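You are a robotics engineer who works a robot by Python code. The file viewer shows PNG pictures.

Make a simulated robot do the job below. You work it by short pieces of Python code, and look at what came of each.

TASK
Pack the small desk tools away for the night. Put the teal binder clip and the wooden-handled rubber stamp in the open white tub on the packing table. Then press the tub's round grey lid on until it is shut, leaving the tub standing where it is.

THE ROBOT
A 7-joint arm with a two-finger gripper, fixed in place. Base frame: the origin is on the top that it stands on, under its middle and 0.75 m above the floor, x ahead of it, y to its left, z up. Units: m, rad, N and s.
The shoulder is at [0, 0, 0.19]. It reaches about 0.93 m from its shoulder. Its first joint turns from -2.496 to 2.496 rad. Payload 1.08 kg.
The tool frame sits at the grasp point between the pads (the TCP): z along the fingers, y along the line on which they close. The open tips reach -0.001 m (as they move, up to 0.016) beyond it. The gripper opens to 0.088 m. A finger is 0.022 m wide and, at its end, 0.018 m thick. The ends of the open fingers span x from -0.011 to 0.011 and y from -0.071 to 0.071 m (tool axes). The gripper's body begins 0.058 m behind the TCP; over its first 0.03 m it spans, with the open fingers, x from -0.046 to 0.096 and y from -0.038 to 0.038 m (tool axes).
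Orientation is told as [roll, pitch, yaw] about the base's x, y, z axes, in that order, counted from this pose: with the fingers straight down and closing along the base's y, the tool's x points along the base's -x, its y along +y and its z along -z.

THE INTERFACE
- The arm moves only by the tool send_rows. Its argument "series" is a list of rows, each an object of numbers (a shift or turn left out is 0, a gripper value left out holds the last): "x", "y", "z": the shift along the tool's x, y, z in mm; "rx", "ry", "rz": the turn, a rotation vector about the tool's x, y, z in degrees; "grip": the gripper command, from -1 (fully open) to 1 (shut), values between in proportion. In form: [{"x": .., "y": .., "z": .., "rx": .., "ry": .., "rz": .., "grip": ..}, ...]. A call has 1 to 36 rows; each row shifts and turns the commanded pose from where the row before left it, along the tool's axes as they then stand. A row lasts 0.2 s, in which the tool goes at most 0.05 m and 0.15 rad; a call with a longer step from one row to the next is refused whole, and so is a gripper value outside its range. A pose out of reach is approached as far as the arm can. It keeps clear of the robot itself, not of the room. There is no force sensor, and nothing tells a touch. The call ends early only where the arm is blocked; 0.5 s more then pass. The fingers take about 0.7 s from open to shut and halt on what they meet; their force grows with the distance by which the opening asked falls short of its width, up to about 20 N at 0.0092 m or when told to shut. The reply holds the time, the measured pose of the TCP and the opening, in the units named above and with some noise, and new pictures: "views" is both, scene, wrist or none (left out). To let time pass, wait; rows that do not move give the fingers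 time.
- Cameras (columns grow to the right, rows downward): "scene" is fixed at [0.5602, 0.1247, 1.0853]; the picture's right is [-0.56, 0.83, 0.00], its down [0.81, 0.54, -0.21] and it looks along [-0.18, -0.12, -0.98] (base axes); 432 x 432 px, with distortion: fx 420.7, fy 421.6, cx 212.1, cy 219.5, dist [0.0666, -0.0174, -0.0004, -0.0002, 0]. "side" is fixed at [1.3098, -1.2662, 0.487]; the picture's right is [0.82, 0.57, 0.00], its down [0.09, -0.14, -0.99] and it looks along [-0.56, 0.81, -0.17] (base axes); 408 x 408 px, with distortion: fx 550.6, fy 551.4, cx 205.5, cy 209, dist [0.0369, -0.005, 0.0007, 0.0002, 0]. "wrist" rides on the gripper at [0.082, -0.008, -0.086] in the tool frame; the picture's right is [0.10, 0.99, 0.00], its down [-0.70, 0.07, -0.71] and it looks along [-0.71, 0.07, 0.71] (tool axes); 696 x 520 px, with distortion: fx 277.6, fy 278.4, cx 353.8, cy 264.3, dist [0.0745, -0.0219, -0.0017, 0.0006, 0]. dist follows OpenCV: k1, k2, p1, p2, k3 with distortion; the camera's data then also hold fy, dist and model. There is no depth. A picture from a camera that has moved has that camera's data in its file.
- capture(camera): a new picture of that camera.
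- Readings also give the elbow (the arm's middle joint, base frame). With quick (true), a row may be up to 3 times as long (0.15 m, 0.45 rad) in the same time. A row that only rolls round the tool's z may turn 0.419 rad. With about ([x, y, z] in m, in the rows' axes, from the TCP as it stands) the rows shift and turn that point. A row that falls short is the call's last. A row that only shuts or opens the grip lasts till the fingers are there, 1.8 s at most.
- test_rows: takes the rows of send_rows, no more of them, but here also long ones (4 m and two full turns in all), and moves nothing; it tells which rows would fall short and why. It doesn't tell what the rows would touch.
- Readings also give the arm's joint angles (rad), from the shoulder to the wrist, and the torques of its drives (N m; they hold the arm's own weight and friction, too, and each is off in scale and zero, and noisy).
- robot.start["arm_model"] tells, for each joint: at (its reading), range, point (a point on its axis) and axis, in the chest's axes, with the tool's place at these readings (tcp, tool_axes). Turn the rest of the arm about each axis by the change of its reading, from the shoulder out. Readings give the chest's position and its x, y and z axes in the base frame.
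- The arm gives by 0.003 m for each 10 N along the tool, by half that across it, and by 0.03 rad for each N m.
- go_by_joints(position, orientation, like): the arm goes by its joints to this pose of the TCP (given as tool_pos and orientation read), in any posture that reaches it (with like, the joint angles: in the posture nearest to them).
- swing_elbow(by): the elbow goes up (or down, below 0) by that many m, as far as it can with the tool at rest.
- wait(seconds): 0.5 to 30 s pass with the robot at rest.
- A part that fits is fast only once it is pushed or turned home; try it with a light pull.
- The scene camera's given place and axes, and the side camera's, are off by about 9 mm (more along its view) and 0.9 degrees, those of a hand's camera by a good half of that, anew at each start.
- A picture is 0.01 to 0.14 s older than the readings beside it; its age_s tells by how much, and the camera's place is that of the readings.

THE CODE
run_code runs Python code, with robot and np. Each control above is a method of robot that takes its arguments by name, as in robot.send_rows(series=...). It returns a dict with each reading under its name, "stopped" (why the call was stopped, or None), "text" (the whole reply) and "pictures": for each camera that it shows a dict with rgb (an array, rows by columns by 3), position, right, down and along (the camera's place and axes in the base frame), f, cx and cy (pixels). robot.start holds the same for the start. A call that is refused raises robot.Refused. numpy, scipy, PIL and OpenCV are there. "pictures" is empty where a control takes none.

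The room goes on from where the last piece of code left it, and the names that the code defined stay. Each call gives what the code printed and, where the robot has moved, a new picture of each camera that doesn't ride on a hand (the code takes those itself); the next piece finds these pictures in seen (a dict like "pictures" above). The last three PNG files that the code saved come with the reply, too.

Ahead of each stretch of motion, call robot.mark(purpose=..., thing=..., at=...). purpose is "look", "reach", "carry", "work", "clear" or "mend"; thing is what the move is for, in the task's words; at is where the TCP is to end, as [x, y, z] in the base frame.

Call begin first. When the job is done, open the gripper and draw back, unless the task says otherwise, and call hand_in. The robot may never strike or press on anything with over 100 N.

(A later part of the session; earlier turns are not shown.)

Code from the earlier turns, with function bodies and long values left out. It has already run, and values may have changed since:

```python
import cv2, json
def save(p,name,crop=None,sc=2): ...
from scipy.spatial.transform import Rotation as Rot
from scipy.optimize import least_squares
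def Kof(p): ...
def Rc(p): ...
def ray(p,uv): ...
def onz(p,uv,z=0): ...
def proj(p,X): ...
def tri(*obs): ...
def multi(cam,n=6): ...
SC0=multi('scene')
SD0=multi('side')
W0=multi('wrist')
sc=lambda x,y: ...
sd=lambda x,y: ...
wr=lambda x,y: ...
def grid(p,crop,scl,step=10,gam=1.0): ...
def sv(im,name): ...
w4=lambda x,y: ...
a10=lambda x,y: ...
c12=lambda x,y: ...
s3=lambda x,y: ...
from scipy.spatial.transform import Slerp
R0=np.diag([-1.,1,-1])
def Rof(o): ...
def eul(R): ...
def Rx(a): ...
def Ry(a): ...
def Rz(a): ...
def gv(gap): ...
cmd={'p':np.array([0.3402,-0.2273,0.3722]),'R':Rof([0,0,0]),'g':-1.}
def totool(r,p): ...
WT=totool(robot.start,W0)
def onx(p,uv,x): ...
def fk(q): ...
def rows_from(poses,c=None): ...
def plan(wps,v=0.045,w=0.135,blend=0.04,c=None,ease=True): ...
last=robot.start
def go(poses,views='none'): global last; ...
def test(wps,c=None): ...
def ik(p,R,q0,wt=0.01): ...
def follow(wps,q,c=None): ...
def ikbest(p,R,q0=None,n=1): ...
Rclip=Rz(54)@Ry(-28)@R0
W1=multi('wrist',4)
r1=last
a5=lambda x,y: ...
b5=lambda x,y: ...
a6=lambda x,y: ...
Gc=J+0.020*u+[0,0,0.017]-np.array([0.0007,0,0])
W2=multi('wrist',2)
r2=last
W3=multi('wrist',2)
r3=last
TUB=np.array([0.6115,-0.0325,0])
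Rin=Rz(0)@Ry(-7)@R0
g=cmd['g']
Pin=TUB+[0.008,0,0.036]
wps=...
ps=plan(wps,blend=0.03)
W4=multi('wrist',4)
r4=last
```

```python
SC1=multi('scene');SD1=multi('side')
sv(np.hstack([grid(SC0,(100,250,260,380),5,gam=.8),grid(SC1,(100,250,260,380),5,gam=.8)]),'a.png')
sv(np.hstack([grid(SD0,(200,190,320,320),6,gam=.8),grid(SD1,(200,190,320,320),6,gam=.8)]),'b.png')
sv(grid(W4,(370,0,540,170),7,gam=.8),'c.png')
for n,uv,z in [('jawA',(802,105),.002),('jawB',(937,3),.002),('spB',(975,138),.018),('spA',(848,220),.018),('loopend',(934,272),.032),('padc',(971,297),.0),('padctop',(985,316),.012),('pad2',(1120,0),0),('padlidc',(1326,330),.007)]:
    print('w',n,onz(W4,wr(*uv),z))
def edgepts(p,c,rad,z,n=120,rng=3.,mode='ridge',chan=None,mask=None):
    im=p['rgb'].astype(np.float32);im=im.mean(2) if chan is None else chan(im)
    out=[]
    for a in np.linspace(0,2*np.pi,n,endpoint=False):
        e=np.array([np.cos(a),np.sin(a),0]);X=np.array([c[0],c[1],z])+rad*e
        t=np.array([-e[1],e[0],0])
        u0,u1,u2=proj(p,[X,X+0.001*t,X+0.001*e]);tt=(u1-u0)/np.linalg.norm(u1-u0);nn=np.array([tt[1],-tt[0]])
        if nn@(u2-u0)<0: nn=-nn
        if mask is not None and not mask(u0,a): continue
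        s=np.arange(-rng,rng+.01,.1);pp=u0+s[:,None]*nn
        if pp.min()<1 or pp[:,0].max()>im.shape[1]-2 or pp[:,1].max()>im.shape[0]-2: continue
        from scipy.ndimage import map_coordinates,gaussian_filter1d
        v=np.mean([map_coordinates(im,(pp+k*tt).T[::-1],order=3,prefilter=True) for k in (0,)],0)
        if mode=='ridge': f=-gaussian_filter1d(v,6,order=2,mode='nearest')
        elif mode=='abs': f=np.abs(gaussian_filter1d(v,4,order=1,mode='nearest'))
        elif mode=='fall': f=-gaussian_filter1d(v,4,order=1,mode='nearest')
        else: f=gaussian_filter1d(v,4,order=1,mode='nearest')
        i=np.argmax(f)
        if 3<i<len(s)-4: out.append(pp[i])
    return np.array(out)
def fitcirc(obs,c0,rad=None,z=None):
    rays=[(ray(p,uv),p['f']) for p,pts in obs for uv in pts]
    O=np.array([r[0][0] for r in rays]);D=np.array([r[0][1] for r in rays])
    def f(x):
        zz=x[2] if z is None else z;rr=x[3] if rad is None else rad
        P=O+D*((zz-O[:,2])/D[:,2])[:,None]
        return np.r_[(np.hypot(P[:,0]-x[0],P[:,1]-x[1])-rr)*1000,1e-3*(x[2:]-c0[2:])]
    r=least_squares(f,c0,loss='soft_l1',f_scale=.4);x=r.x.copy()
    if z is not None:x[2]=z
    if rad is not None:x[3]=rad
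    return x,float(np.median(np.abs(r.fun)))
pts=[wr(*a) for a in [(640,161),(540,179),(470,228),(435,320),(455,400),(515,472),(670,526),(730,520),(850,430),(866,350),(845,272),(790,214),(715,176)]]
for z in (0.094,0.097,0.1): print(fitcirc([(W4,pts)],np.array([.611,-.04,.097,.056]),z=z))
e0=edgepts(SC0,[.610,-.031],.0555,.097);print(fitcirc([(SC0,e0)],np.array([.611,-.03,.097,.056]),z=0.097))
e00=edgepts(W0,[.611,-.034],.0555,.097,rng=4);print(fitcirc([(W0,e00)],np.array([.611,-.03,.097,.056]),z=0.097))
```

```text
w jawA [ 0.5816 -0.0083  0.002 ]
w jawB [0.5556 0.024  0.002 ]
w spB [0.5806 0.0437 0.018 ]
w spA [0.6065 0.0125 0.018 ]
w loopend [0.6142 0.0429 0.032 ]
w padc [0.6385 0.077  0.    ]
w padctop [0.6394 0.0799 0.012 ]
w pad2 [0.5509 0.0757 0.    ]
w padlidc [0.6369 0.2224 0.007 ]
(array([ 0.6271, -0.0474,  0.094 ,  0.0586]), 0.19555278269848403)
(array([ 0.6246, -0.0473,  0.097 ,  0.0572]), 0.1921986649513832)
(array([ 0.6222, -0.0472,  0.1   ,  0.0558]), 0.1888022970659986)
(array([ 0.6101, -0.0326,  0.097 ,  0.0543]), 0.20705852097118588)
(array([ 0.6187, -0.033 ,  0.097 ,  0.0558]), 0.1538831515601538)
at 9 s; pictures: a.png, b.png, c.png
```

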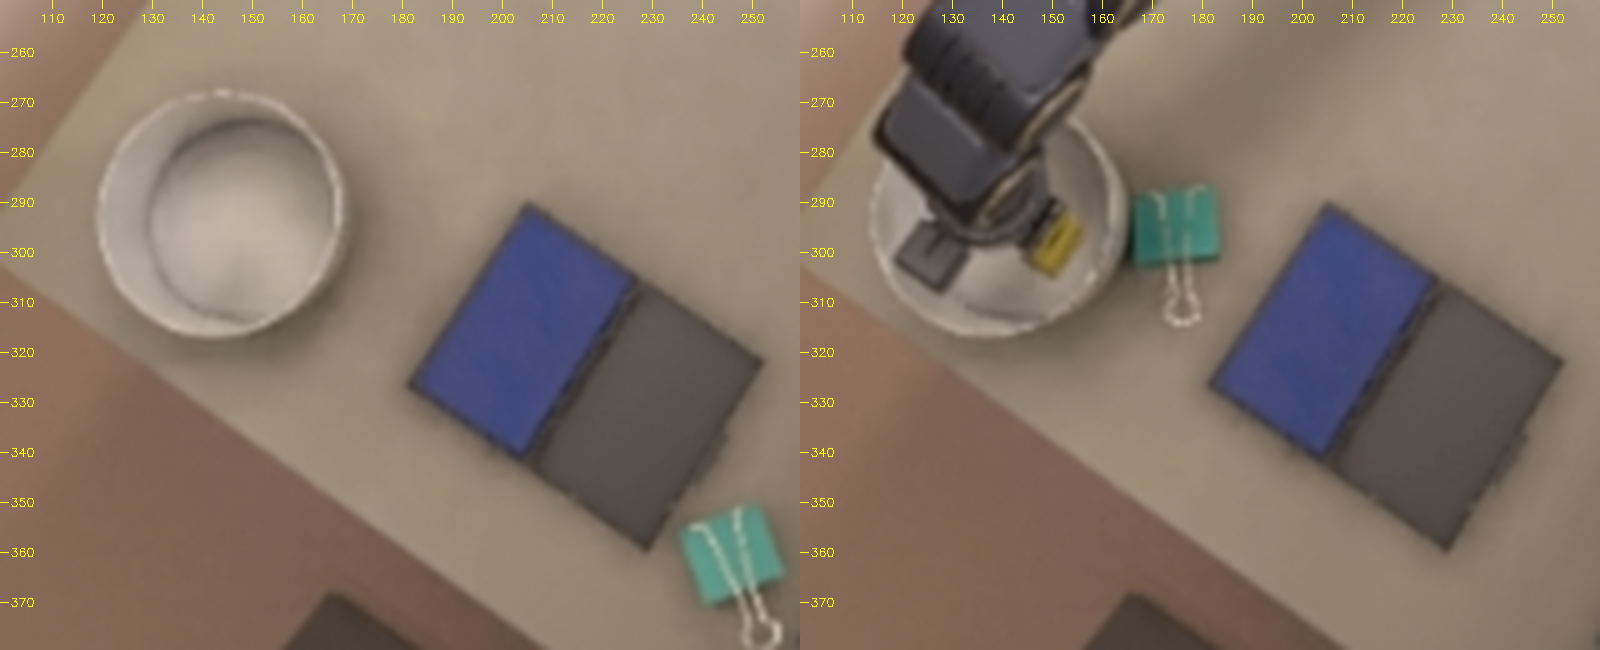

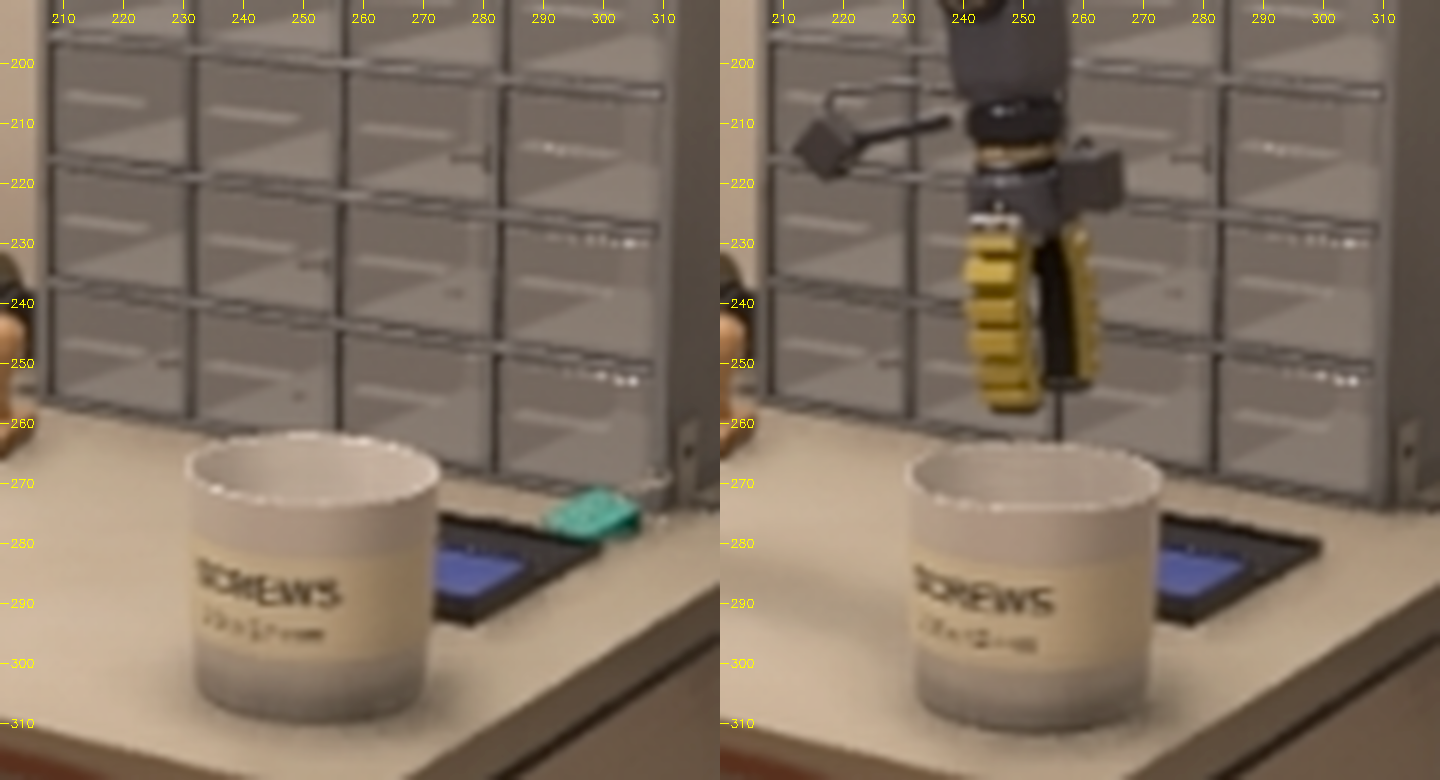

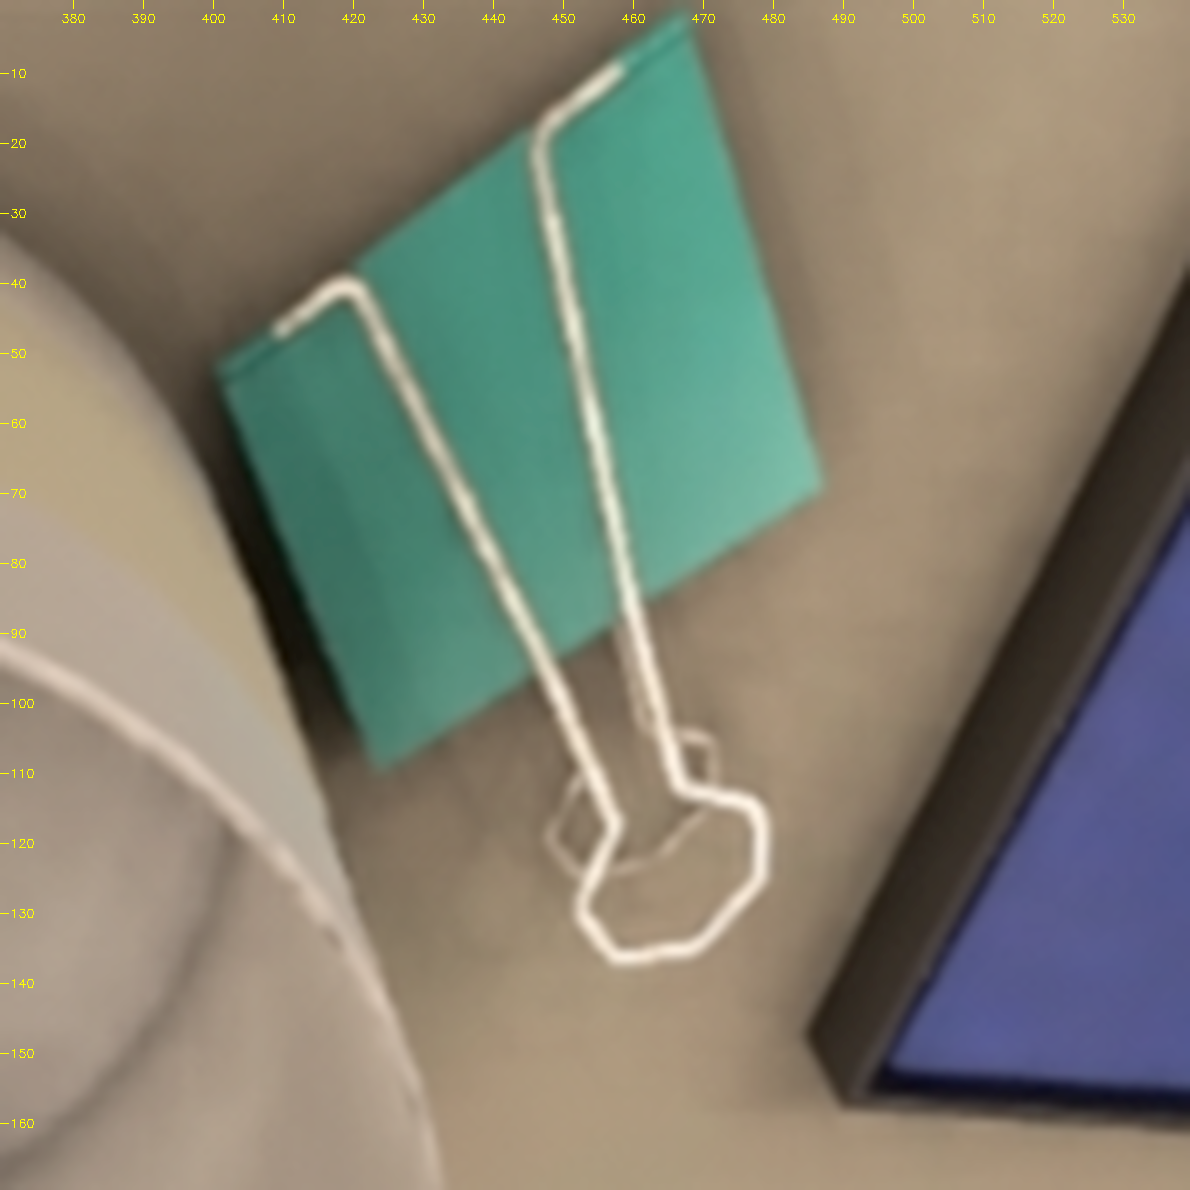

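```python
from scipy.ndimage import map_coordinates,gaussian_filter1d,spline_filter
def edgeline(p,Xs,Ts,rng=4.,mode='abs',chan=None):
    im=p['rgb'].astype(np.float32);im=im.mean(2) if chan is None else chan(im);im=spline_filter(im);out=[]
    for X,t in zip(Xs,Ts):
        if (X-p['position'])@p['along']<0.02: continue
        u0,u1=proj(p,[X,X+0.001*t]);tt=(u1-u0)/np.linalg.norm(u1-u0);nn=np.array([tt[1],-tt[0]])
        s=np.arange(-rng,rng+.01,.1);pp=u0+s[:,None]*nn
        if pp.min()<2 or pp[:,0].max()>im.shape[1]-3 or pp[:,1].max()>im.shape[0]-3: continue
        v=np.mean([map_coordinates(im,(pp+k*tt).T[::-1],order=3,prefilter=False) for k in (-.7,0,.7)],0)
        d=gaussian_filter1d(v,4,order=1,mode='nearest')
        f={'abs':np.abs(d),'rise':d,'fall':-d,'ridge':-gaussian_filter1d(v,6,order=2,mode='nearest')}[mode]
        i=np.argmax(f)
        if 3<i<len(s)-4: out.append(pp[i])
    return np.array(out).reshape(-1,2)
def seg(p,a,b,n=12,**k):
    A,B=onz(p,a),onz(p,b);t=(B-A)/np.linalg.norm(B-A)
    return edgeline(p,np.linspace(A,B,n),[t]*n,**k)
def circ(p,c,rad,z,a0=0,a1=360,n=48,**k):
    a=np.radians(np.linspace(a0,a1,n,endpoint=False))
    return edgeline(p,np.c_[c[0]+rad*np.cos(a),c[1]+rad*np.sin(a),np.full(n,z)],np.c_[-np.sin(a),np.cos(a),0*a],**k)
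w3=lambda x,y:((x+.5)/3-.5+170,(y+.5)/3-.5+100)
c7=lambda x,y:((x+.5)/7-.5+370,(y+.5)/7-.5)
s5=lambda x,y:((x-800+.5)/5-.5+100,(y+.5)/5-.5+250)
VIEW={'W0':(W0,robot.start),'W1':(W1,r1),'W2':(W2,r2),'W4':(W4,r4),'SC':(SC0,None),'SD':(SD0,None)}
PT={'P1t':([.639,.08,.012],{'W4':c7(845,1105),'W0':w4(492,1008)}),
 'P1b':([.639,.078,0],{'W4':c7(806,1035),'W0':w4(482,996),'SD':c12(225,772)}),
 'P2':([.638,.225,.007],{'W4':wr(1326,330),'W1':a6(247,213),'W2':w3(228,338),'W0':w4(751,1017),'SC':a10(194,407)}),
 'P3':([.527,.225,.007],{'W1':wr(1019,39),'W0':w4(889,846),'SC':a10(432,18)}),
 'tab1':([.599,.23,.007],{'W1':a6(637,74),'W2':w3(528,279)}),'tab2':([.568,.23,.007],{'W1':wr(806,166),'W2':w3(834,186)}),
 'jB':([.587,.258,.003],{'W1':a6(891,190),'W2':w3(723,318),'W0':w4(866,943),'SC':a10(414,304)}),
 'sB':([.606,.284,.018],{'W1':a6(828,534),'W2':w3(659,507),'W0':w4(908,993),'SC':a10(470,450)}),
 'sA':([.639,.259,.018],{'W1':a6(456,495),'W2':w3(401,489),'W0':w4(821,1038),'SC':a10(312,512)}),
 'le':([.638,.292,.03],{'W1':a6(624,724),'W2':w3(520,602),'W0':w4(895,1060),'SC':a10(428,600)}),
 'jB2':([.556,.024,.003],{'W4':c7(685,10),'SC':s5(1215,186)}),'jA2':([.582,-.008,.003],{'W4':c7(216,371),'SC':s5(1130,194)}),
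 'sB2':([.58,.044,.018],{'W4':c7(824,486),'SC':s5(1220,260)}),'sA2':([.606,.012,.018],{'W4':c7(378,773),'SC':s5(1135,267)}),
 'le2':([.614,.043,.03],{'W4':c7(660,954),'SC':s5(1184,323)}),
 'cabR':([.625,.307,.29],{'SC':s3(836,1216),'SD':s3(940,544)}),'cabL':([.231,.306,.29],{'SC':s3(1158,666),'SD':s3(620,523)})}
ZERO={'P1b'}
LN=[('y','W0',seg(W0,wr(850,5),wr(752,500),rng=3)),('y','W4',seg(W4,wr(330,5),wr(428,300),rng=4)),('y','SC',seg(SC0,s3(500,595),s3(295,888),rng=2.5)),('y','SD',seg(SD0,sd(10,503),sd(770,685),rng=2)),
    ('x','W0',seg(W0,wr(755,525),wr(820,529),n=5,rng=3)),('x','W0',seg(W0,wr(1075,545),wr(1135,550),n=5,rng=3)),('x','W4',seg(W4,wr(870,416),wr(1250,441),rng=4)),('x','W1',seg(W1,wr(10,58),wr(560,405),rng=4)),('x','SC',seg(SC0,s3(300,905),s3(750,1205),rng=2.5)),('x','SD',seg(SD0,sd(795,678),sd(1300,362),rng=2))]
CI=[('tub0','SC',circ(SC0,[.6101,-.0326],.0543,.097,mode='ridge',rng=2)),('tub0','W0',circ(W0,[.6187,-.033],.0558,.097,mode='ridge',rng=2.5)),
    ('tub0','SD',circ(SD0,[.611,-.0337],.0555,.094,mode='ridge',rng=2,a0=-130,a1=10,n=20)),
    ('tub1','W4',np.r_[circ(W4,[.6246,-.0473],.0572,.097,a0=50,a1=305,mode='ridge',rng=3),circ(W4,[.6246,-.0473],.0572,.097,a0=-15,a1=18,n=8,mode='ridge',rng=3)]),
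    ('tub1','SC',circ(SC1,[.6168,-.041],.0543,.097,a0=-60,a1=150,n=30,mode='ridge',rng=2)),
    ('tub1','SD',circ(SD1,[.617,-.043],.0555,.094,mode='ridge',rng=2,a0=-130,a1=10,n=20))]
def show(name,p,crop,scl,pts,gam=.8):
    im=grid(p,crop,scl,gam=gam)
    for col,P in pts:
        for q in P: cv2.circle(im,(int((q[0]-crop[0]+.5)*scl),int((q[1]-crop[1]+.5)*scl)),1,col,-1)
    if name: sv(im,name)
    return im
def obs(v): return [((255,0,0),o[2]) for o in LN+CI if o[1]==v]
show('a.png',W0,(360,0,600,300),4,obs('W0'));show('b.png',SD1,(120,240,360,340),6,obs('SD'));show('c.png',W4,(150,0,650,280),3,obs('W4'))
```

```text
at 9 s; pictures: a.png, b.png, c.png
```

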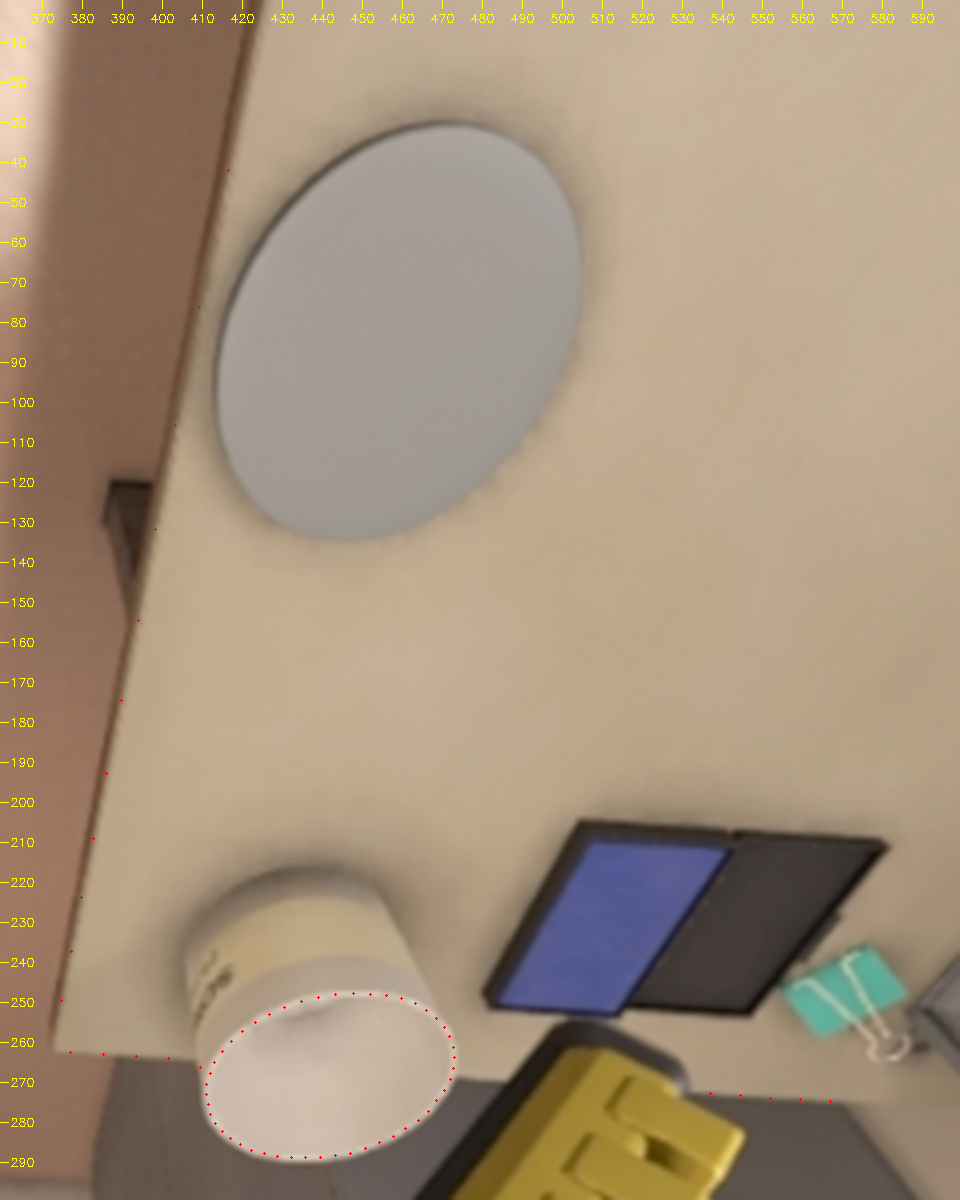

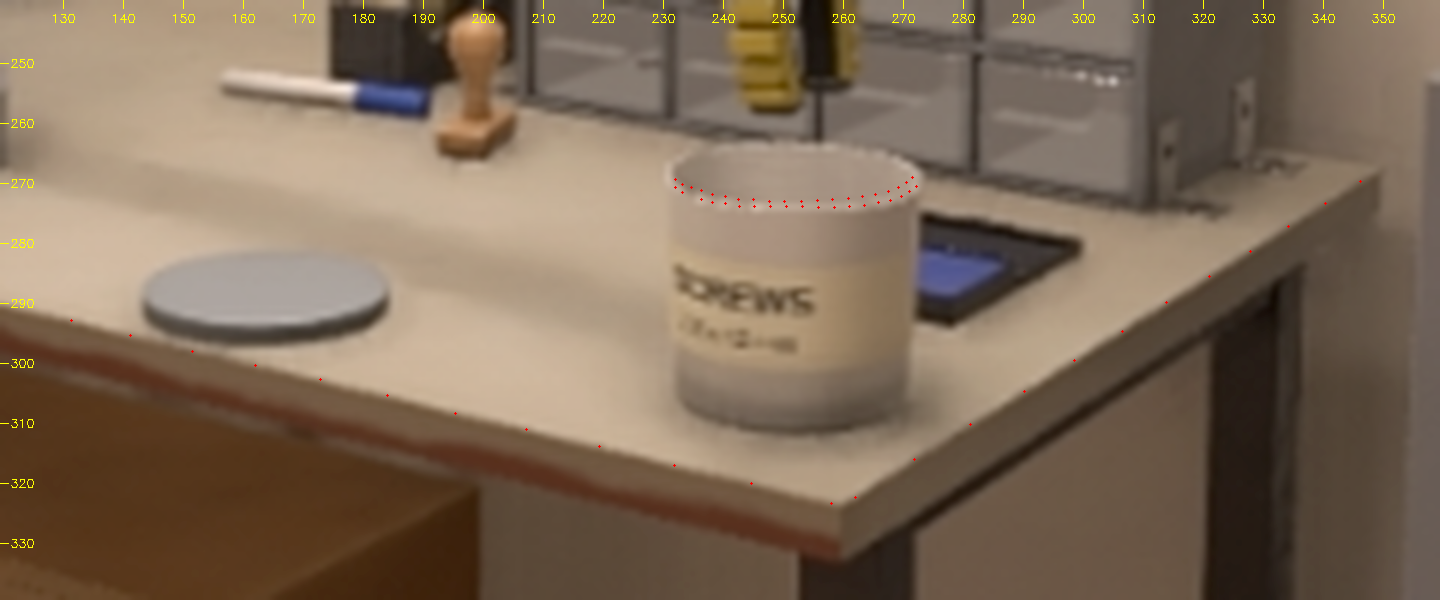

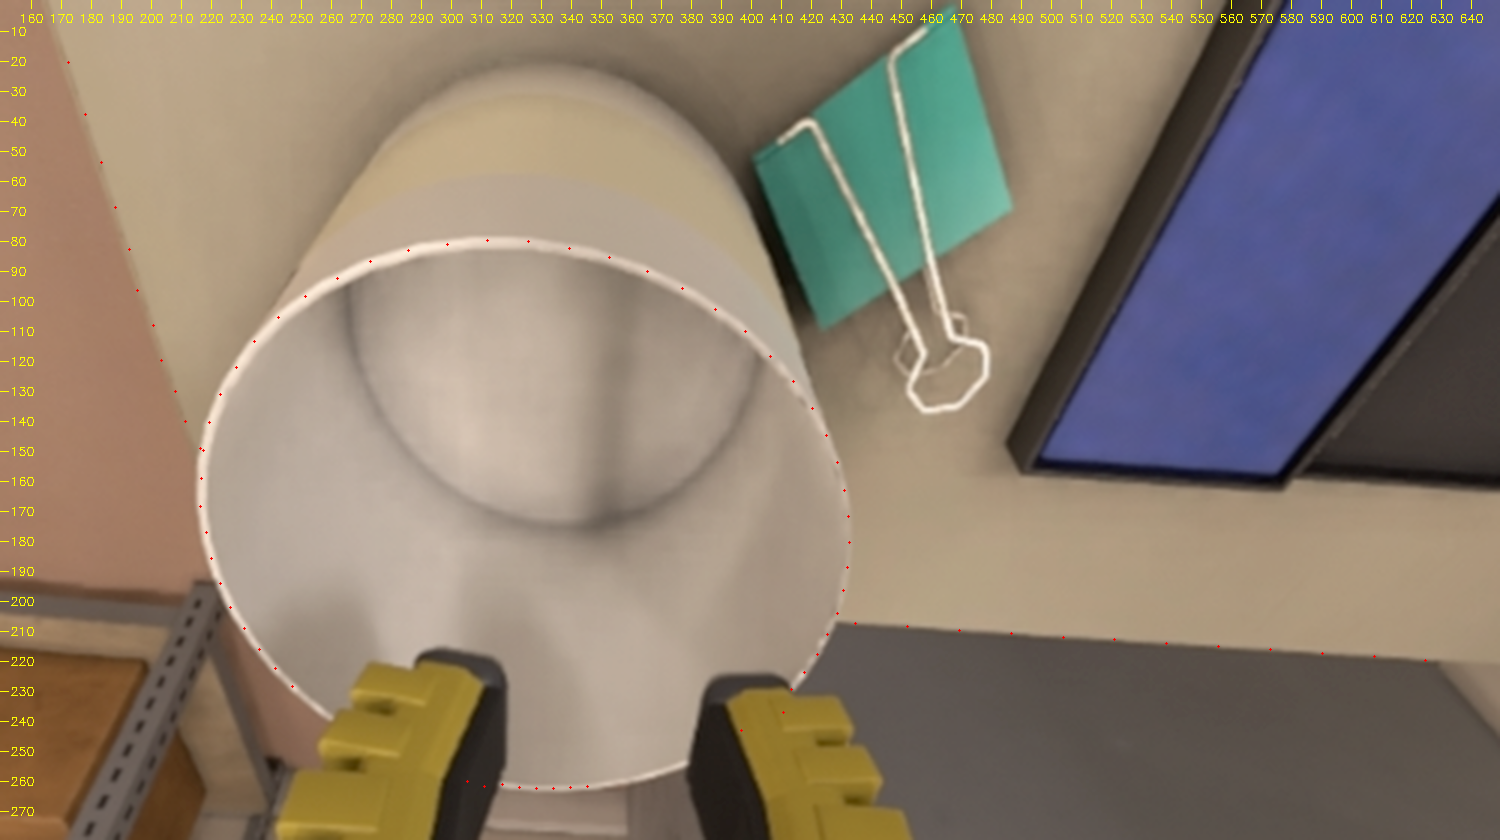

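```python
def corr(p,d):  # d: shift (3) and turn (3) in the camera's own axes
    q=dict(p);C=Rc(p).T;q['position']=np.array(p['position'])+C@d[:3];C2=C@Rot.from_rotvec(d[3:]).as_matrix()
    q['right'],q['down'],q['along']=C2.T;return q
def nrm(p,uv): 
    return cv2.undistortPoints(np.array(uv,float).reshape(-1,1,2),Kof(p),np.array(p['dist']))[:,0]
def pn(p,X):
    c=(np.atleast_2d(X)-p['position'])@Rc(p).T;return c[:,:2]/c[:,2:]
def curve_res(p,N,z,fun):
    D=np.c_[N,np.ones(len(N))]@Rc(p);P=p['position']+D*((z-p['position'][2])/D[:,2])[:,None]
    F,T=fun(P);a=pn(p,F);b=pn(p,F+1e-4*T);t=(b-a);t/=np.linalg.norm(t,axis=1)[:,None]
    e=N-a;return (e[:,0]*t[:,1]-e[:,1]*t[:,0])*p['f']
def fcirc(c,rad):
    def f(P):
        e=P-np.array([c[0],c[1],0]);e[:,2]=0;e/=np.linalg.norm(e,axis=1)[:,None]
        return np.c_[c[0]+rad*e[:,0],c[1]+rad*e[:,1],P[:,2]],np.c_[-e[:,1],e[:,0],0*e[:,0]]
    return f
def fline(k,v):
    def f(P):
        F=P.copy();F[:,k]=v;T=np.zeros_like(P);T[:,1-k]=1;return F,T
    return f
def BA(CP):
    names=list(PT);wv=[v for v in VIEW if v[0]=='W'];cn=list(CP)
    x0=np.r_[np.zeros(18+6*len(wv)),[.702,-.146],np.concatenate([PT[n][0] for n in names]),np.concatenate([CP[c] for c in cn])]
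    PN={n:{v:nrm(VIEW[v][0],uv)[0] for v,uv in PT[n][1].items()} for n in names}
    LNn=[(k,v,nrm(VIEW[v][0],P)) for k,v,P in LN];CIn=[(k,v,nrm(VIEW[v][0],P)) for k,v,P in CI]
    o=18+6*len(wv)
    def unpack(x):
        cams={'SC':corr(SC0,x[0:6]),'SD':corr(SD0,x[6:12])}
        for i,v in enumerate(wv): cams[v]=corr(VIEW[v][0],x[12:18]+x[18+6*i:24+6*i])
        pts={n:x[o+2+3*i:o+5+3*i] for i,n in enumerate(names)};oo=o+2+3*len(names)
        return cams,pts,{c:x[oo+4*i:oo+4*i+4] for i,c in enumerate(cn)}
    def f(x,verbose=False):
        cams,pts,cs=unpack(x);R=[]
        R.append(x[:12]/np.tile([.006,.006,.009,.009,.009,.009],2));R.append(x[12:18]/[.003,.003,.004,.005,.005,.005])
        R.append(x[18:o]/np.tile([.0006]*3+[.0015]*3,len(wv)))
        for n in names:
            for v,N in PN[n].items():
                e=(pn(cams[v],pts[n])[0]-N)*cams[v]['f'];R.append(e/0.7)
                if verbose and np.abs(e).max()>1: print(n,v,e)
            if n in ZERO:R.append([pts[n][2]/.0005])
        for k,v,N in LNn:
            e=curve_res(cams[v],N,0,fline(0,x[o]) if k=='x' else fline(1,x[o+1]));R.append(e/0.8)
            if verbose:print(k,v,np.median(e).round(2),e.std().round(2))
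        for k,v,N in CIn:
            c=cs[k];e=curve_res(cams[v],N,c[2],fcirc(c,c[3]));R.append(e/0.8)
            if verbose:print(k,v,np.median(e).round(2),np.median(np.abs(e)).round(2))
        for a,b in SAME: R.append((cs[a][2:]-cs[b][2:])/1e-4)
        return np.concatenate(R)
    r=least_squares(f,x0,loss='soft_l1',x_scale=0.001);f(r.x,True)
    return r.x,unpack(r.x),r.x[o:o+2]
SAME=[('tub0','tub1')]
X,(cams,pts,cs),edge=BA({'tub0':[.615,-.034,.098,.056],'tub1':[.622,-.045,.098,.056]})
print('SC',X[:6],'SD',X[6:12],'W',X[12:18],'edge',edge);print(X[18:42].reshape(-1,6))
for k,v in {**pts,**cs}.items():print(k,v)
```

```text
P1t W0 [-1.0699  0.0043]
le SC [ 1.064  -0.2824]
le2 SC [-1.5303  0.178 ]
y W0 -0.34 0.12
y W4 0.25 0.83
y SC 0.04 0.14
y SD 0.12 0.11
x W0 -0.18 0.63
x W0 -0.25 0.08
x W4 -0.01 0.11
x W1 -0.04 0.1
x SC 0.74 1.97
x SD -0.14 0.09
tub0 SC -0.02 0.11
tub0 W0 0.15 0.15
tub0 SD -0.04 0.08
tub1 W4 0.02 0.16
tub1 SC -0.16 0.21
tub1 SD -0.03 0.15
SC [-0.0004 -0.0107 -0.02   -0.0062  0.      0.0093] SD [-0.0003 -0.0013  0.0006  0.0037  0.0023 -0.0002] W [ 0.0016 -0.0014 -0.0029  0.0061 -0.0072  0.0068] edge [ 0.6992 -0.1482]
[[ 0.0004  0.0001  0.      0.0001  0.0004  0.0017]
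 [-0.0004 -0.0001 -0.0002  0.0003 -0.0001 -0.0001]
 [ 0.0004 -0.0002  0.0002  0.0001  0.0001 -0.    ]
 [-0.0004  0.0002 -0.0002 -0.0002 -0.0008 -0.0007]]
P1t [0.6374 0.0795 0.0095]
P1b [0.6347 0.0762 0.0001]
P2 [0.635  0.2217 0.0074]
P3 [0.5253 0.2218 0.008 ]
tab1 [0.5947 0.2256 0.0082]
tab2 [0.5648 0.2243 0.0092]
jB [0.5849 0.2543 0.0009]
sB [0.6057 0.2823 0.0154]
sA [0.6384 0.2574 0.0153]
le [0.6382 0.2917 0.0274]
jB2 [0.5516 0.0238 0.0032]
jA2 [ 0.5769 -0.0088  0.0053]
sB2 [0.5798 0.0479 0.0091]
sA2 [0.6059 0.0143 0.0108]
le2 [0.618  0.0474 0.0175]
cabR [0.6288 0.308  0.2981]
cabL [0.2305 0.3102 0.2964]
tub0 [ 0.6109 -0.0377  0.1009  0.0553]
tub1 [ 0.6175 -0.048   0.1009  0.0554]
at 9 s; pictures: none, as the robot has not moved
```

```python
FP=[((43,192),(882,216)),((78,245),(845,268)),((135,388),(803,392)),((192,483),(750,478)),((220,552),(730,535)),((283,660),(670,630)),((296,735),(667,690)),((368,860),(597,812))]
WTn=dict(WT);WTn['position']=np.array([0.082,-0.008,-0.086])
print(np.mean([totool(r_,p_)['position'] for p_,r_ in [(W0,robot.start),(W1,r1),(W2,r2),(W4,r4)]],0))
allT=[totool(r_,p_) for p_,r_ in [(W0,robot.start),(W1,r1),(W2,r2),(W3,r3),(W4,r4)]]
for k in('position','right','down','along'): WTn[k]=np.mean([t[k] for t in allT],0)
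FN=[(nrm(W0,a5(*a))[0],nrm(W0,b5(*b))[0]) for a,b in FP]
def fing(d):
    c=corr(WTn,d);R=[]
    for i,(a,b) in enumerate(FN):
        P=[]
        for N in (a,b):
            D=np.r_[N,1]@Rc(c);P.append(c['position']+D*(0.011-c['position'][0])/D[0])
        R+= [(P[0][1]+P[1][1])/0.0012,(P[0][2]-P[1][2])/0.0008]
        if i==0:R.append(((P[1][1]-P[0][1])/2-0.071)/0.001)
    return np.array(R)
print(fing(np.zeros(6)),fing(X[12:18]))
LN=[l for l in LN if not(l[0]=='x' and l[1]=='SC')]+[('x','SC',seg(SC0,s3(300,905),s3(480,1025),rng=3))]
print([onz(cams['SC'],q)[0].round(4) for q in LN[-1][2]])
import inspect
ZP={'P1b':(0,.0005),'jA2':(.002,.001),'jB2':(.002,.001),'jB':(.002,.001)}
ZS=[('sB2','sB'),('sA2','sA'),('le2','le')]
def BA(CP,verbose=True):
    names=list(PT);wv=[v for v in VIEW if v[0]=='W'];cn=list(CP)
    x0=np.r_[np.zeros(18+6*len(wv)),[.702,-.146],np.concatenate([PT[n][0] for n in names]),np.concatenate([CP[c] for c in cn])]
    PN={n:{v:nrm(VIEW[v][0],uv)[0] for v,uv in PT[n][1].items()} for n in names}
    LNn=[(k,v,nrm(VIEW[v][0],P)) for k,v,P in LN];CIn=[(k,v,nrm(VIEW[v][0],P)) for k,v,P in CI]
    o=18+6*len(wv)
    def unpack(x):
        cams={'SC':corr(SC0,x[0:6]),'SD':corr(SD0,x[6:12])}
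        for i,v in enumerate(wv): cams[v]=corr(VIEW[v][0],x[12:18]+x[18+6*i:24+6*i])
        pts={n:x[o+2+3*i:o+5+3*i] for i,n in enumerate(names)};oo=o+2+3*len(names)
        return cams,pts,{c:x[oo+4*i:oo+4*i+4] for i,c in enumerate(cn)}
    def f(x,verbose=False):
        cams,pts,cs=unpack(x);R=[]
        R.append(x[:12]/np.tile([.005,.005,.009,.009,.009,.009],2));R.append(x[12:18]/[.003,.003,.004,.005,.005,.005])
        R.append(x[18:o]/np.tile([.0006]*3+[.0015]*3,len(wv)));R.append(fing(x[12:18]))
        for n in names:
            for v,N in PN[n].items():
                e=(pn(cams[v],pts[n])[0]-N)*cams[v]['f'];R.append(e/0.7)
                if verbose and np.abs(e).max()>1: print(n,v,e)
            if n in ZP:R.append([(pts[n][2]-ZP[n][0])/ZP[n][1]])
        R.append([(pts[a][2]-pts[b][2])/.0005 for a,b in ZS])
        for k,v,N in LNn:
            e=curve_res(cams[v],N,0,fline(0,x[o]) if k=='x' else fline(1,x[o+1]));R.append(e/1.0)
            if verbose:print(k,v,np.median(e).round(2),e.std().round(2),end='; ')
        for k,v,N in CIn:
            c=cs[k];e=curve_res(cams[v],N,c[2],fcirc(c,c[3]));R.append(e/1.0)
            if verbose:print(k,v,np.median(e).round(2),np.median(np.abs(e)).round(2),end='; ')
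        for a,b in SAME: R.append((cs[a][2:]-cs[b][2:])/1e-4)
        return np.concatenate(R)
    r=least_squares(f,x0,loss='soft_l1',f_scale=2,x_scale=0.001);f(r.x,verbose)
    return r.x,unpack(r.x),r.x[o:o+2]
X,(cams,pts,cs),edge=BA({'tub0':[.615,-.034,.098,.056],'tub1':[.622,-.045,.098,.056]})
print('\nSC',X[:6],'SD',X[6:12],'W',X[12:18],'edge',edge);print(fing(X[12:18]))
for k,v in {**pts,**cs}.items():print(k,v)
```

```text
[ 0.0818 -0.0085 -0.087 ]
[-1.3938 -2.5893 -0.7166 -2.3461 -1.3492 -2.1886 -1.0577 -2.6911 -0.4379
 -2.4376 -0.7029 -2.8199 -0.4942 -2.2844 -1.0456 -2.8527 -0.2123] [-1.168  -1.1399  2.7205 -2.0122 -0.0533 -1.5968 -0.1433 -1.9595  0.2851
 -1.6156 -0.1105 -1.8845 -0.0604 -1.2833 -0.7128 -1.7692  0.0294]
[np.float64(0.6992), np.float64(0.6997), np.float64(0.6994), np.float64(0.6996), np.float64(0.6996), np.float64(0.6998), np.float64(0.7), np.float64(0.6999), np.float64(0.7001), np.float64(0.7003), np.float64(0.7), np.float64(0.7)]
le2 SC [-2.2122 -1.9359]
y W0 -0.34 0.2; y W4 0.32 0.82; y SC -0.16 0.14; y SD 0.11 0.1; x W0 -0.19 0.63; x W0 -0.13 0.08; x W4 0.0 0.13; x W1 0.03 0.04; x SD -0.07 0.08; x SC 0.17 0.06; tub0 SC 0.05 0.1; tub0 W0 0.16 0.16; tub0 SD -0.08 0.09; tub1 W4 0.0 0.19; tub1 SC -0.11 0.17; tub1 SD -0.05 0.2; 
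SC [-0.0012 -0.0041 -0.0196 -0.0008  0.0004  0.0037] SD [ 0.0008 -0.0023 -0.0016  0.0036  0.0025 -0.0006] W [ 0.0024  0.     -0.0022  0.0065 -0.0054  0.0069] edge [ 0.7005 -0.1466]
[ 0.5909 -1.0913  1.3564 -0.2681 -0.0124  0.0848 -0.0785 -0.3058  0.3498
  0.0132 -0.0341 -0.2802  0.0172  0.2969 -0.62   -0.207   0.106 ]
P1t [0.6388 0.0821 0.0092]
P1b [0.6358 0.0785 0.0001]
P2 [0.6352 0.2232 0.0082]
P3 [0.5251 0.2224 0.0098]
tab1 [0.5945 0.2268 0.0093]
tab2 [0.5646 0.2254 0.0103]
jB [0.5846 0.2553 0.0021]
sB [0.6053 0.2834 0.0164]
sA [0.638  0.2585 0.0164]
le [0.6378 0.2928 0.0283]
jB2 [0.5527 0.026  0.0022]
jA2 [ 0.5787 -0.0066  0.0022]
sB2 [0.5788 0.0471 0.0163]
sA2 [0.6049 0.0149 0.0163]
le2 [0.6143 0.0452 0.0281]
cabR [0.6292 0.3092 0.2988]
cabL [0.2317 0.3096 0.2975]
tub0 [ 0.6118 -0.0361  0.1013  0.0553]
tub1 [ 0.6186 -0.0463  0.1013  0.0554]
at 9 s; pictures: none, as the robot has not moved
```

```python
DW=X[12:18].copy();DSC=X[:6].copy();DSD=X[6:12].copy()
WTc=corr(WTn,DW)
for n,uv in dict(tipin=(636,452),tip=(605,433),tipout=(578,438),t1=(546,443),t1b=(531,466),t2b=(512,501),t3b=(485,554),t4b=(459,620),t5=(446,668),t5b=(443,719),t6=(451,765),met=(441,812),metb=(443,880),kn=(573,638),padtip=(622,458)).items(): print(n,onx(WTc,wr(*uv),0.011))
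for n,uv in dict(a=(578,912),b=(763,815),b2=(763,880),c=(618,825),d=(682,788),e=(615,958),f=(700,950)).items():
    zz={'c':.0215,'d':.0215,'e':.028,'f':.028,'b2':.026}.get(n,.0245)
    P=onz(cams['W4'],c7(*uv),zz);J2=np.array([0.5657,0.0097,0]);u2=Rz(39)[:,0];w2=Rz(39)[:,1];print(n,(P-J2)@u2,(P-J2)@w2)
pp=[wr(*a) for a in [(532,210),(545,265),(590,320),(680,351),(740,335),(790,285),(805,245)]]
print('floor',fitcirc([(cams['W4'],pp)],np.array([.618,-.046,.002,.05]),z=0.002))
```

```text
tipin [ 0.011  -0.0147  0.0072]
tip [ 0.011 -0.022  0.013]
tipout [ 0.011  -0.0273  0.0104]
t1 [ 0.011  -0.0335  0.0078]
t1b [ 0.011  -0.0349 -0.0001]
t2b [ 0.011  -0.036  -0.0107]
t3b [ 0.011  -0.0372 -0.0242]
t4b [ 0.011  -0.0372 -0.0377]
t5 [ 0.011  -0.0364 -0.0458]
t5b [ 0.011  -0.0343 -0.0532]
t6 [ 0.011  -0.0314 -0.059 ]
met [ 0.011  -0.0307 -0.0644]
metb [ 0.011  -0.0282 -0.0711]
kn [ 0.011  -0.0199 -0.0399]
padtip [ 0.011  -0.0174  0.0047]
a 0.05318809634255211 -0.008591916239195368
b 0.05408523359921615 0.00877959289940775
b2 0.05942332287890002 0.00714500346729345
c 0.04885937016957192 -0.0027502776912278802
d 0.04894027052319892 0.0033060306749144812
e 0.057677181045528714 -0.006996908470146271
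f 0.06164930964150307 0.00016995596382192056
floor (array([ 0.6202, -0.0468,  0.002 ,  0.0518]), 0.22538137116785012)
at 9 s; pictures: none, as the robot has not moved
```

```python
TUB=np.array([0.6188,-0.0464,0]);RIM=0.1013
def handpts(gap):
    d=(gap-0.030)/2
    prof=[(0.016+d,0.015),(0.027+d,0.014),(0.034+d,0.008),(0.035+d,0),(0.036+.85*d,-0.011),(0.0372+.6*d,-0.024),(0.0375+.35*d,-0.038),(0.0365+.2*d,-0.047),(0.032,-0.06),(0.029,-0.072)]
    P=[]
    for (a,b),(c,e) in zip(prof[:-1],prof[1:]):
        for t in np.linspace(0,1,4):
            for x in(-.011,0,.011):
                for s_ in(1,-1):P.append([x,s_*(a+t*(c-a)),b+t*(e-b)])
    for z in np.arange(-0.062,-0.2,-0.008):
        rr=0.024 if z>-0.11 else 0.036
        for a in np.linspace(0,6.28,16):P.append([rr*np.cos(a),rr*np.sin(a),z])
    for x in(-.046,-.02):
        for y in(-.014,.014):
            for z in(-.064,-.095):P.append([x,y,z])
    for x,z in[(0.073,-.095),(.09,-.075),(.108,-.095),(.09,-.113),(0.06,-0.102),(0.04,-0.105)]:
        for y in(-.022,-.008,.006):P.append([x,y,z])
    return np.array(P)
def tubclear(P,inside=False):
    r=np.hypot(P[:,0]-TUB[0],P[:,1]-TUB[1]);zz=np.clip(P[:,2],0,RIM);rw=0.0522+(0.0554-0.0522)*zz/RIM
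    return np.hypot(r-rw,P[:,2]-zz)-0.001
J2=np.array([0.5657,0.0097,0]);u2=Rz(39)[:,0];w2=Rz(39)[:,1]
for roll in (0,8,10,12,15,18):
  for pitch in (0,5):
    R=Rz(39)@Rx(-roll)@Ry(-pitch)@R0
    G=J2+0.054*u2+[0,0,0.023]
    cl=[tubclear(handpts(0.028)@R.T+G-d*R[:,2]).min() for d in np.arange(0,0.12,0.005)]
    P=handpts(0.028)@R.T+G
    print(roll,pitch,R[:,2],'tub',round(min(cl),4),'zmin',P[:,2].min().round(4),'ymax low',P[P[:,2]<0.014][:,1].max().round(4),end=' ')
    test([(G-0.11*R[:,2],R,0),(G,R,0)])
```

```text
0 0 [ 0.  0. -1.] tub -0.001 zmin 0.008 ymax low 0.0744 would fall short: row 2 (row 2: the arm can't take that pose from this posture; short by 0.049 m and 0.0 rad; no clear posture reaches the last pose from here; it does with the tool turned by [-0.209, -0.157, 0.0] rad about the base axes)
0 5 [ 0.0677  0.0548 -0.9962] tub -0.001 zmin 0.0071 ymax low 0.075 every row is in reach
8 0 [ 0.0876 -0.1082 -0.9903] tub 0.0028 zmin 0.0055 ymax low 0.0757 every row is in reach
8 5 [ 0.155  -0.0529 -0.9865] tub 0.0013 zmin 0.0046 ymax low 0.0757 every row is in reach
10 0 [ 0.1093 -0.1349 -0.9848] tub 0.003 zmin 0.0047 ymax low 0.0754 every row is in reach
10 5 [ 0.1766 -0.0796 -0.9811] tub 0.0021 zmin 0.0038 ymax low 0.0758 every row is in reach
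12 0 [ 0.1308 -0.1616 -0.9781] tub 0.0029 zmin 0.0039 ymax low 0.0758 every row is in reach
12 5 [ 0.1981 -0.1061 -0.9744] tub 0.0029 zmin 0.003 ymax low 0.0755 every row is in reach
15 0 [ 0.1629 -0.2011 -0.9659] tub 0.0029 zmin 0.0027 ymax low 0.0753 every row is in reach
15 5 [ 0.23   -0.1455 -0.9623] tub 0.0032 zmin 0.0019 ymax low 0.0757 every row is in reach
18 0 [ 0.1945 -0.2402 -0.9511] tub 0.0029 zmin 0.0017 ymax low 0.0757 every row is in reach
18 5 [ 0.2615 -0.1844 -0.9474] tub 0.0032 zmin 0.0008 ymax low 0.0759 every row is in reach
at 9 s; pictures: scene, side
```

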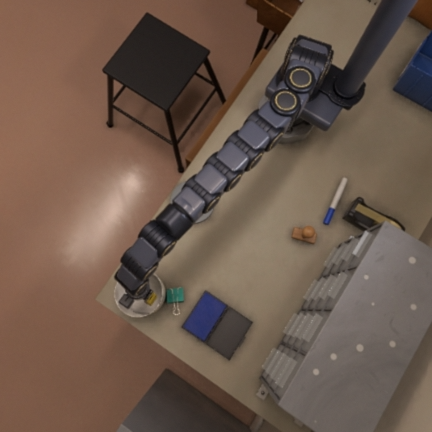

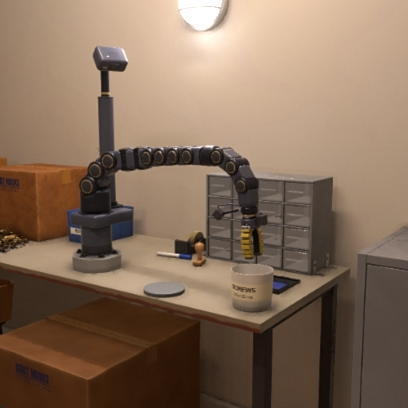

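```python
R2=Rz(39)@Rx(-9)@R0
G2=J2+0.0555*u2+0.0008*w2+[0,0,0.022]
z2=R2[:,2]
g2=gv(0.0265)
ps=plan([(G2-0.125*z2,R2,g2,0.03),(G2-0.05*z2,R2,g2,0.025)],blend=0.015)
print(len(ps),robot.test_rows(series=rows_from(ps))['text'])
def pathclear(ps,gap,extra=None):
    pp=[(cmd['p'],cmd['R'],0)]+list(ps);out=[]
    H=handpts(gap) if extra is None else np.r_[handpts(gap),extra]
    for (a,A,_),(b,B,_) in zip(pp[:-1],pp[1:]):
        sl=Slerp([0,1],Rot.from_matrix(np.array([A,B])))
        out.append(min(tubclear(H@sl(t).as_matrix().T+a+t*(b-a)).min() for t in np.linspace(0,1,6)))
    return np.array(out)
cl=pathclear(ps,0.029);print(cl)
if cl.min()>0.004:
    robot.mark(purpose='mend',thing='teal binder clip',at=G2.tolist())
    r=go(ps);W5=multi('wrist',4);r5=last
    save(W5,'w.png',None,2)
```

```text
10 every row is in reach
[0.0275 0.0261 0.0261 0.0291 0.0291 0.0323 0.0258 0.0121 0.0098 0.0087]
t 11.1 pos [0.6035, 0.0512, 0.0711] err [ 0.0001 -0.0001 -0.0003] rot err [ 0.0029 -0.0002  0.0003] gap 0.0284 
 q [-0.173, 0.51, 0.024, 0.061, -0.138, 0.428, -0.524] tau [-0.1, -10.2, -0.46, -3.0, -0.23, 0.06, -0.04]
at 11 s; pictures: scene, side, w.png
```

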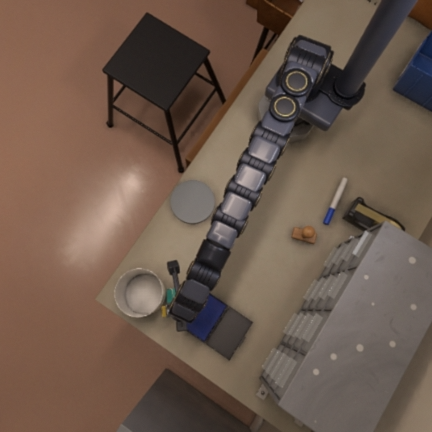

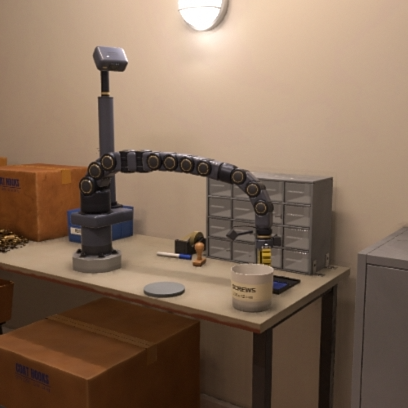

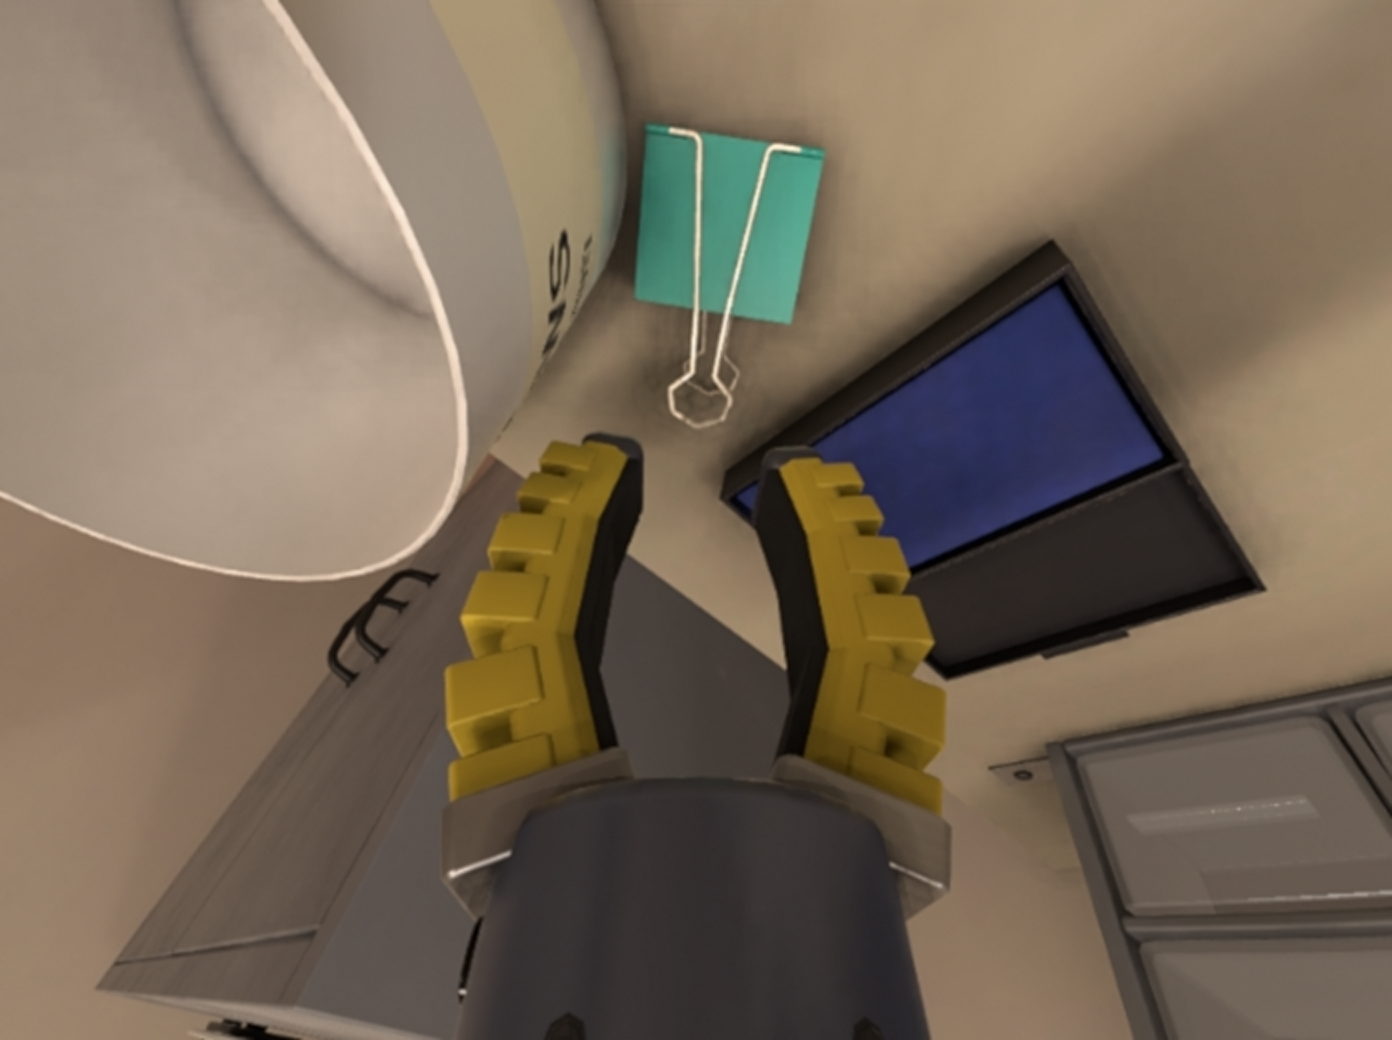

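```python
C5=corr(W5,DW)
for n,a,b in [('jA',(646,124),(216,371)),('jB',(825,150),(685,10)),('sB',(791,323),(824,486)),('sA',(635,298),(378,773)),('le',(698,427),(660,954)),('neckA',(693,373),(618,825)),('neckB',(715,376),(682,788))]:
    P,e=tri((C5,wr(*a)),(cams['W4'],c7(*b)));print(n,P,e,(P-J2)@u2,(P-J2)@w2)
for n,a,z in [('le',(698,427),.028),('lA',(670,392),.0245),('lB',(731,399),.0245),('lowend',(711,394),.001),('lowB',(738,377),.001)]:
    P=onz(C5,wr(*a),z);print(n,(P-J2)@u2,(P-J2)@w2,R2.T@(P-G2))
e5=circ(C5,TUB,.0554,RIM,mode='ridge',rng=5,a0=-10,a1=170,n=40)
print(len(e5),fitcirc([(C5,e5)],np.array([.618,-.046,.1,.055]),rad=0.0554))
```

```text
jA [ 0.5776 -0.007   0.0059] [array([-0.2,  0.3]), array([ 0. , -0.3])] -0.0012591375863197718 -0.020509160981406125
jB [0.5517 0.0243 0.0079] [array([-0.3,  0.3]), array([ 0.2, -0.4])] -0.0016953595297771904 0.020156797296902628
sB [0.5772 0.0449 0.021 ] [array([-0.2,  0.4]), array([ 0. , -0.4])] 0.03107528231337463 0.020083928961499974
sA [0.6039 0.0143 0.0176] [array([-0.2,  0.6]), array([-0.1, -0.5])] 0.03264576012206238 -0.02046013502003341
le [0.6246 0.0545 0.0075] [array([-0.1, -1.2]), array([0.6, 0.8])] 0.0740097835579368 -0.0022755252648225138
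neckA [0.6037 0.0367 0.0251] [array([-0.1,  0.5]), array([-0.1, -0.4])] 0.046511684839288005 -0.002877797312650245
neckB [0.5998 0.0413 0.0252] [array([-0.2,  0.7]), array([-0.2, -0.6])] 0.046372926779748185 0.0030625504274852636
le 0.06075390743408335 0.0001484647000988905 [-0.0053 -0.0016 -0.0058]
lA 0.05337045519793617 -0.008909603107492696 [ 0.0021 -0.01   -0.001 ]
lB 0.05241263719950575 0.00811212842178004 [ 0.0031  0.0068 -0.0036]
lowend 0.06614532334836302 0.0003197611728315714 [-0.0106  0.0028  0.0208]
lowB 0.05874052080097784 0.008157653109656129 [-0.0032  0.0106  0.0196]
35 (array([ 0.6178, -0.047 ,  0.1012,  0.0554]), 0.05142613641902216)
at 11 s; pictures: none, as the robot has not moved
```

```python
TUB=np.array([0.6183,-0.0468,0])
G2=J2+0.0545*u2+0.0*w2+[0,0,0.022]
ps=plan([(G2,R2,g2,0.017)],blend=0.0)
print(pathclear(ps,0.029))
robot.mark(purpose='mend',thing='teal binder clip',at=G2.tolist())
r=go(ps+[(G2,R2,g2),(G2,R2,1.0)])
W6=multi('wrist',2);r6=last
save(W6,'w.png',(170,60,530,400),3)
```

```text
[0.0081 0.0062 0.0043 0.0034]
t 12.8 pos [0.6089, 0.0435, 0.022] err [ 0.0008 -0.0005  0.    ] rot err [ 0.0021 -0.0009  0.0003] gap 0.0 
 q [-0.159, 0.569, 0.023, 0.012, -0.129, 0.435, -0.538] tau [-0.1, -7.62, -0.57, -0.7, -0.07, 0.38, -0.07]
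at 13 s; pictures: scene, side, w.png
```

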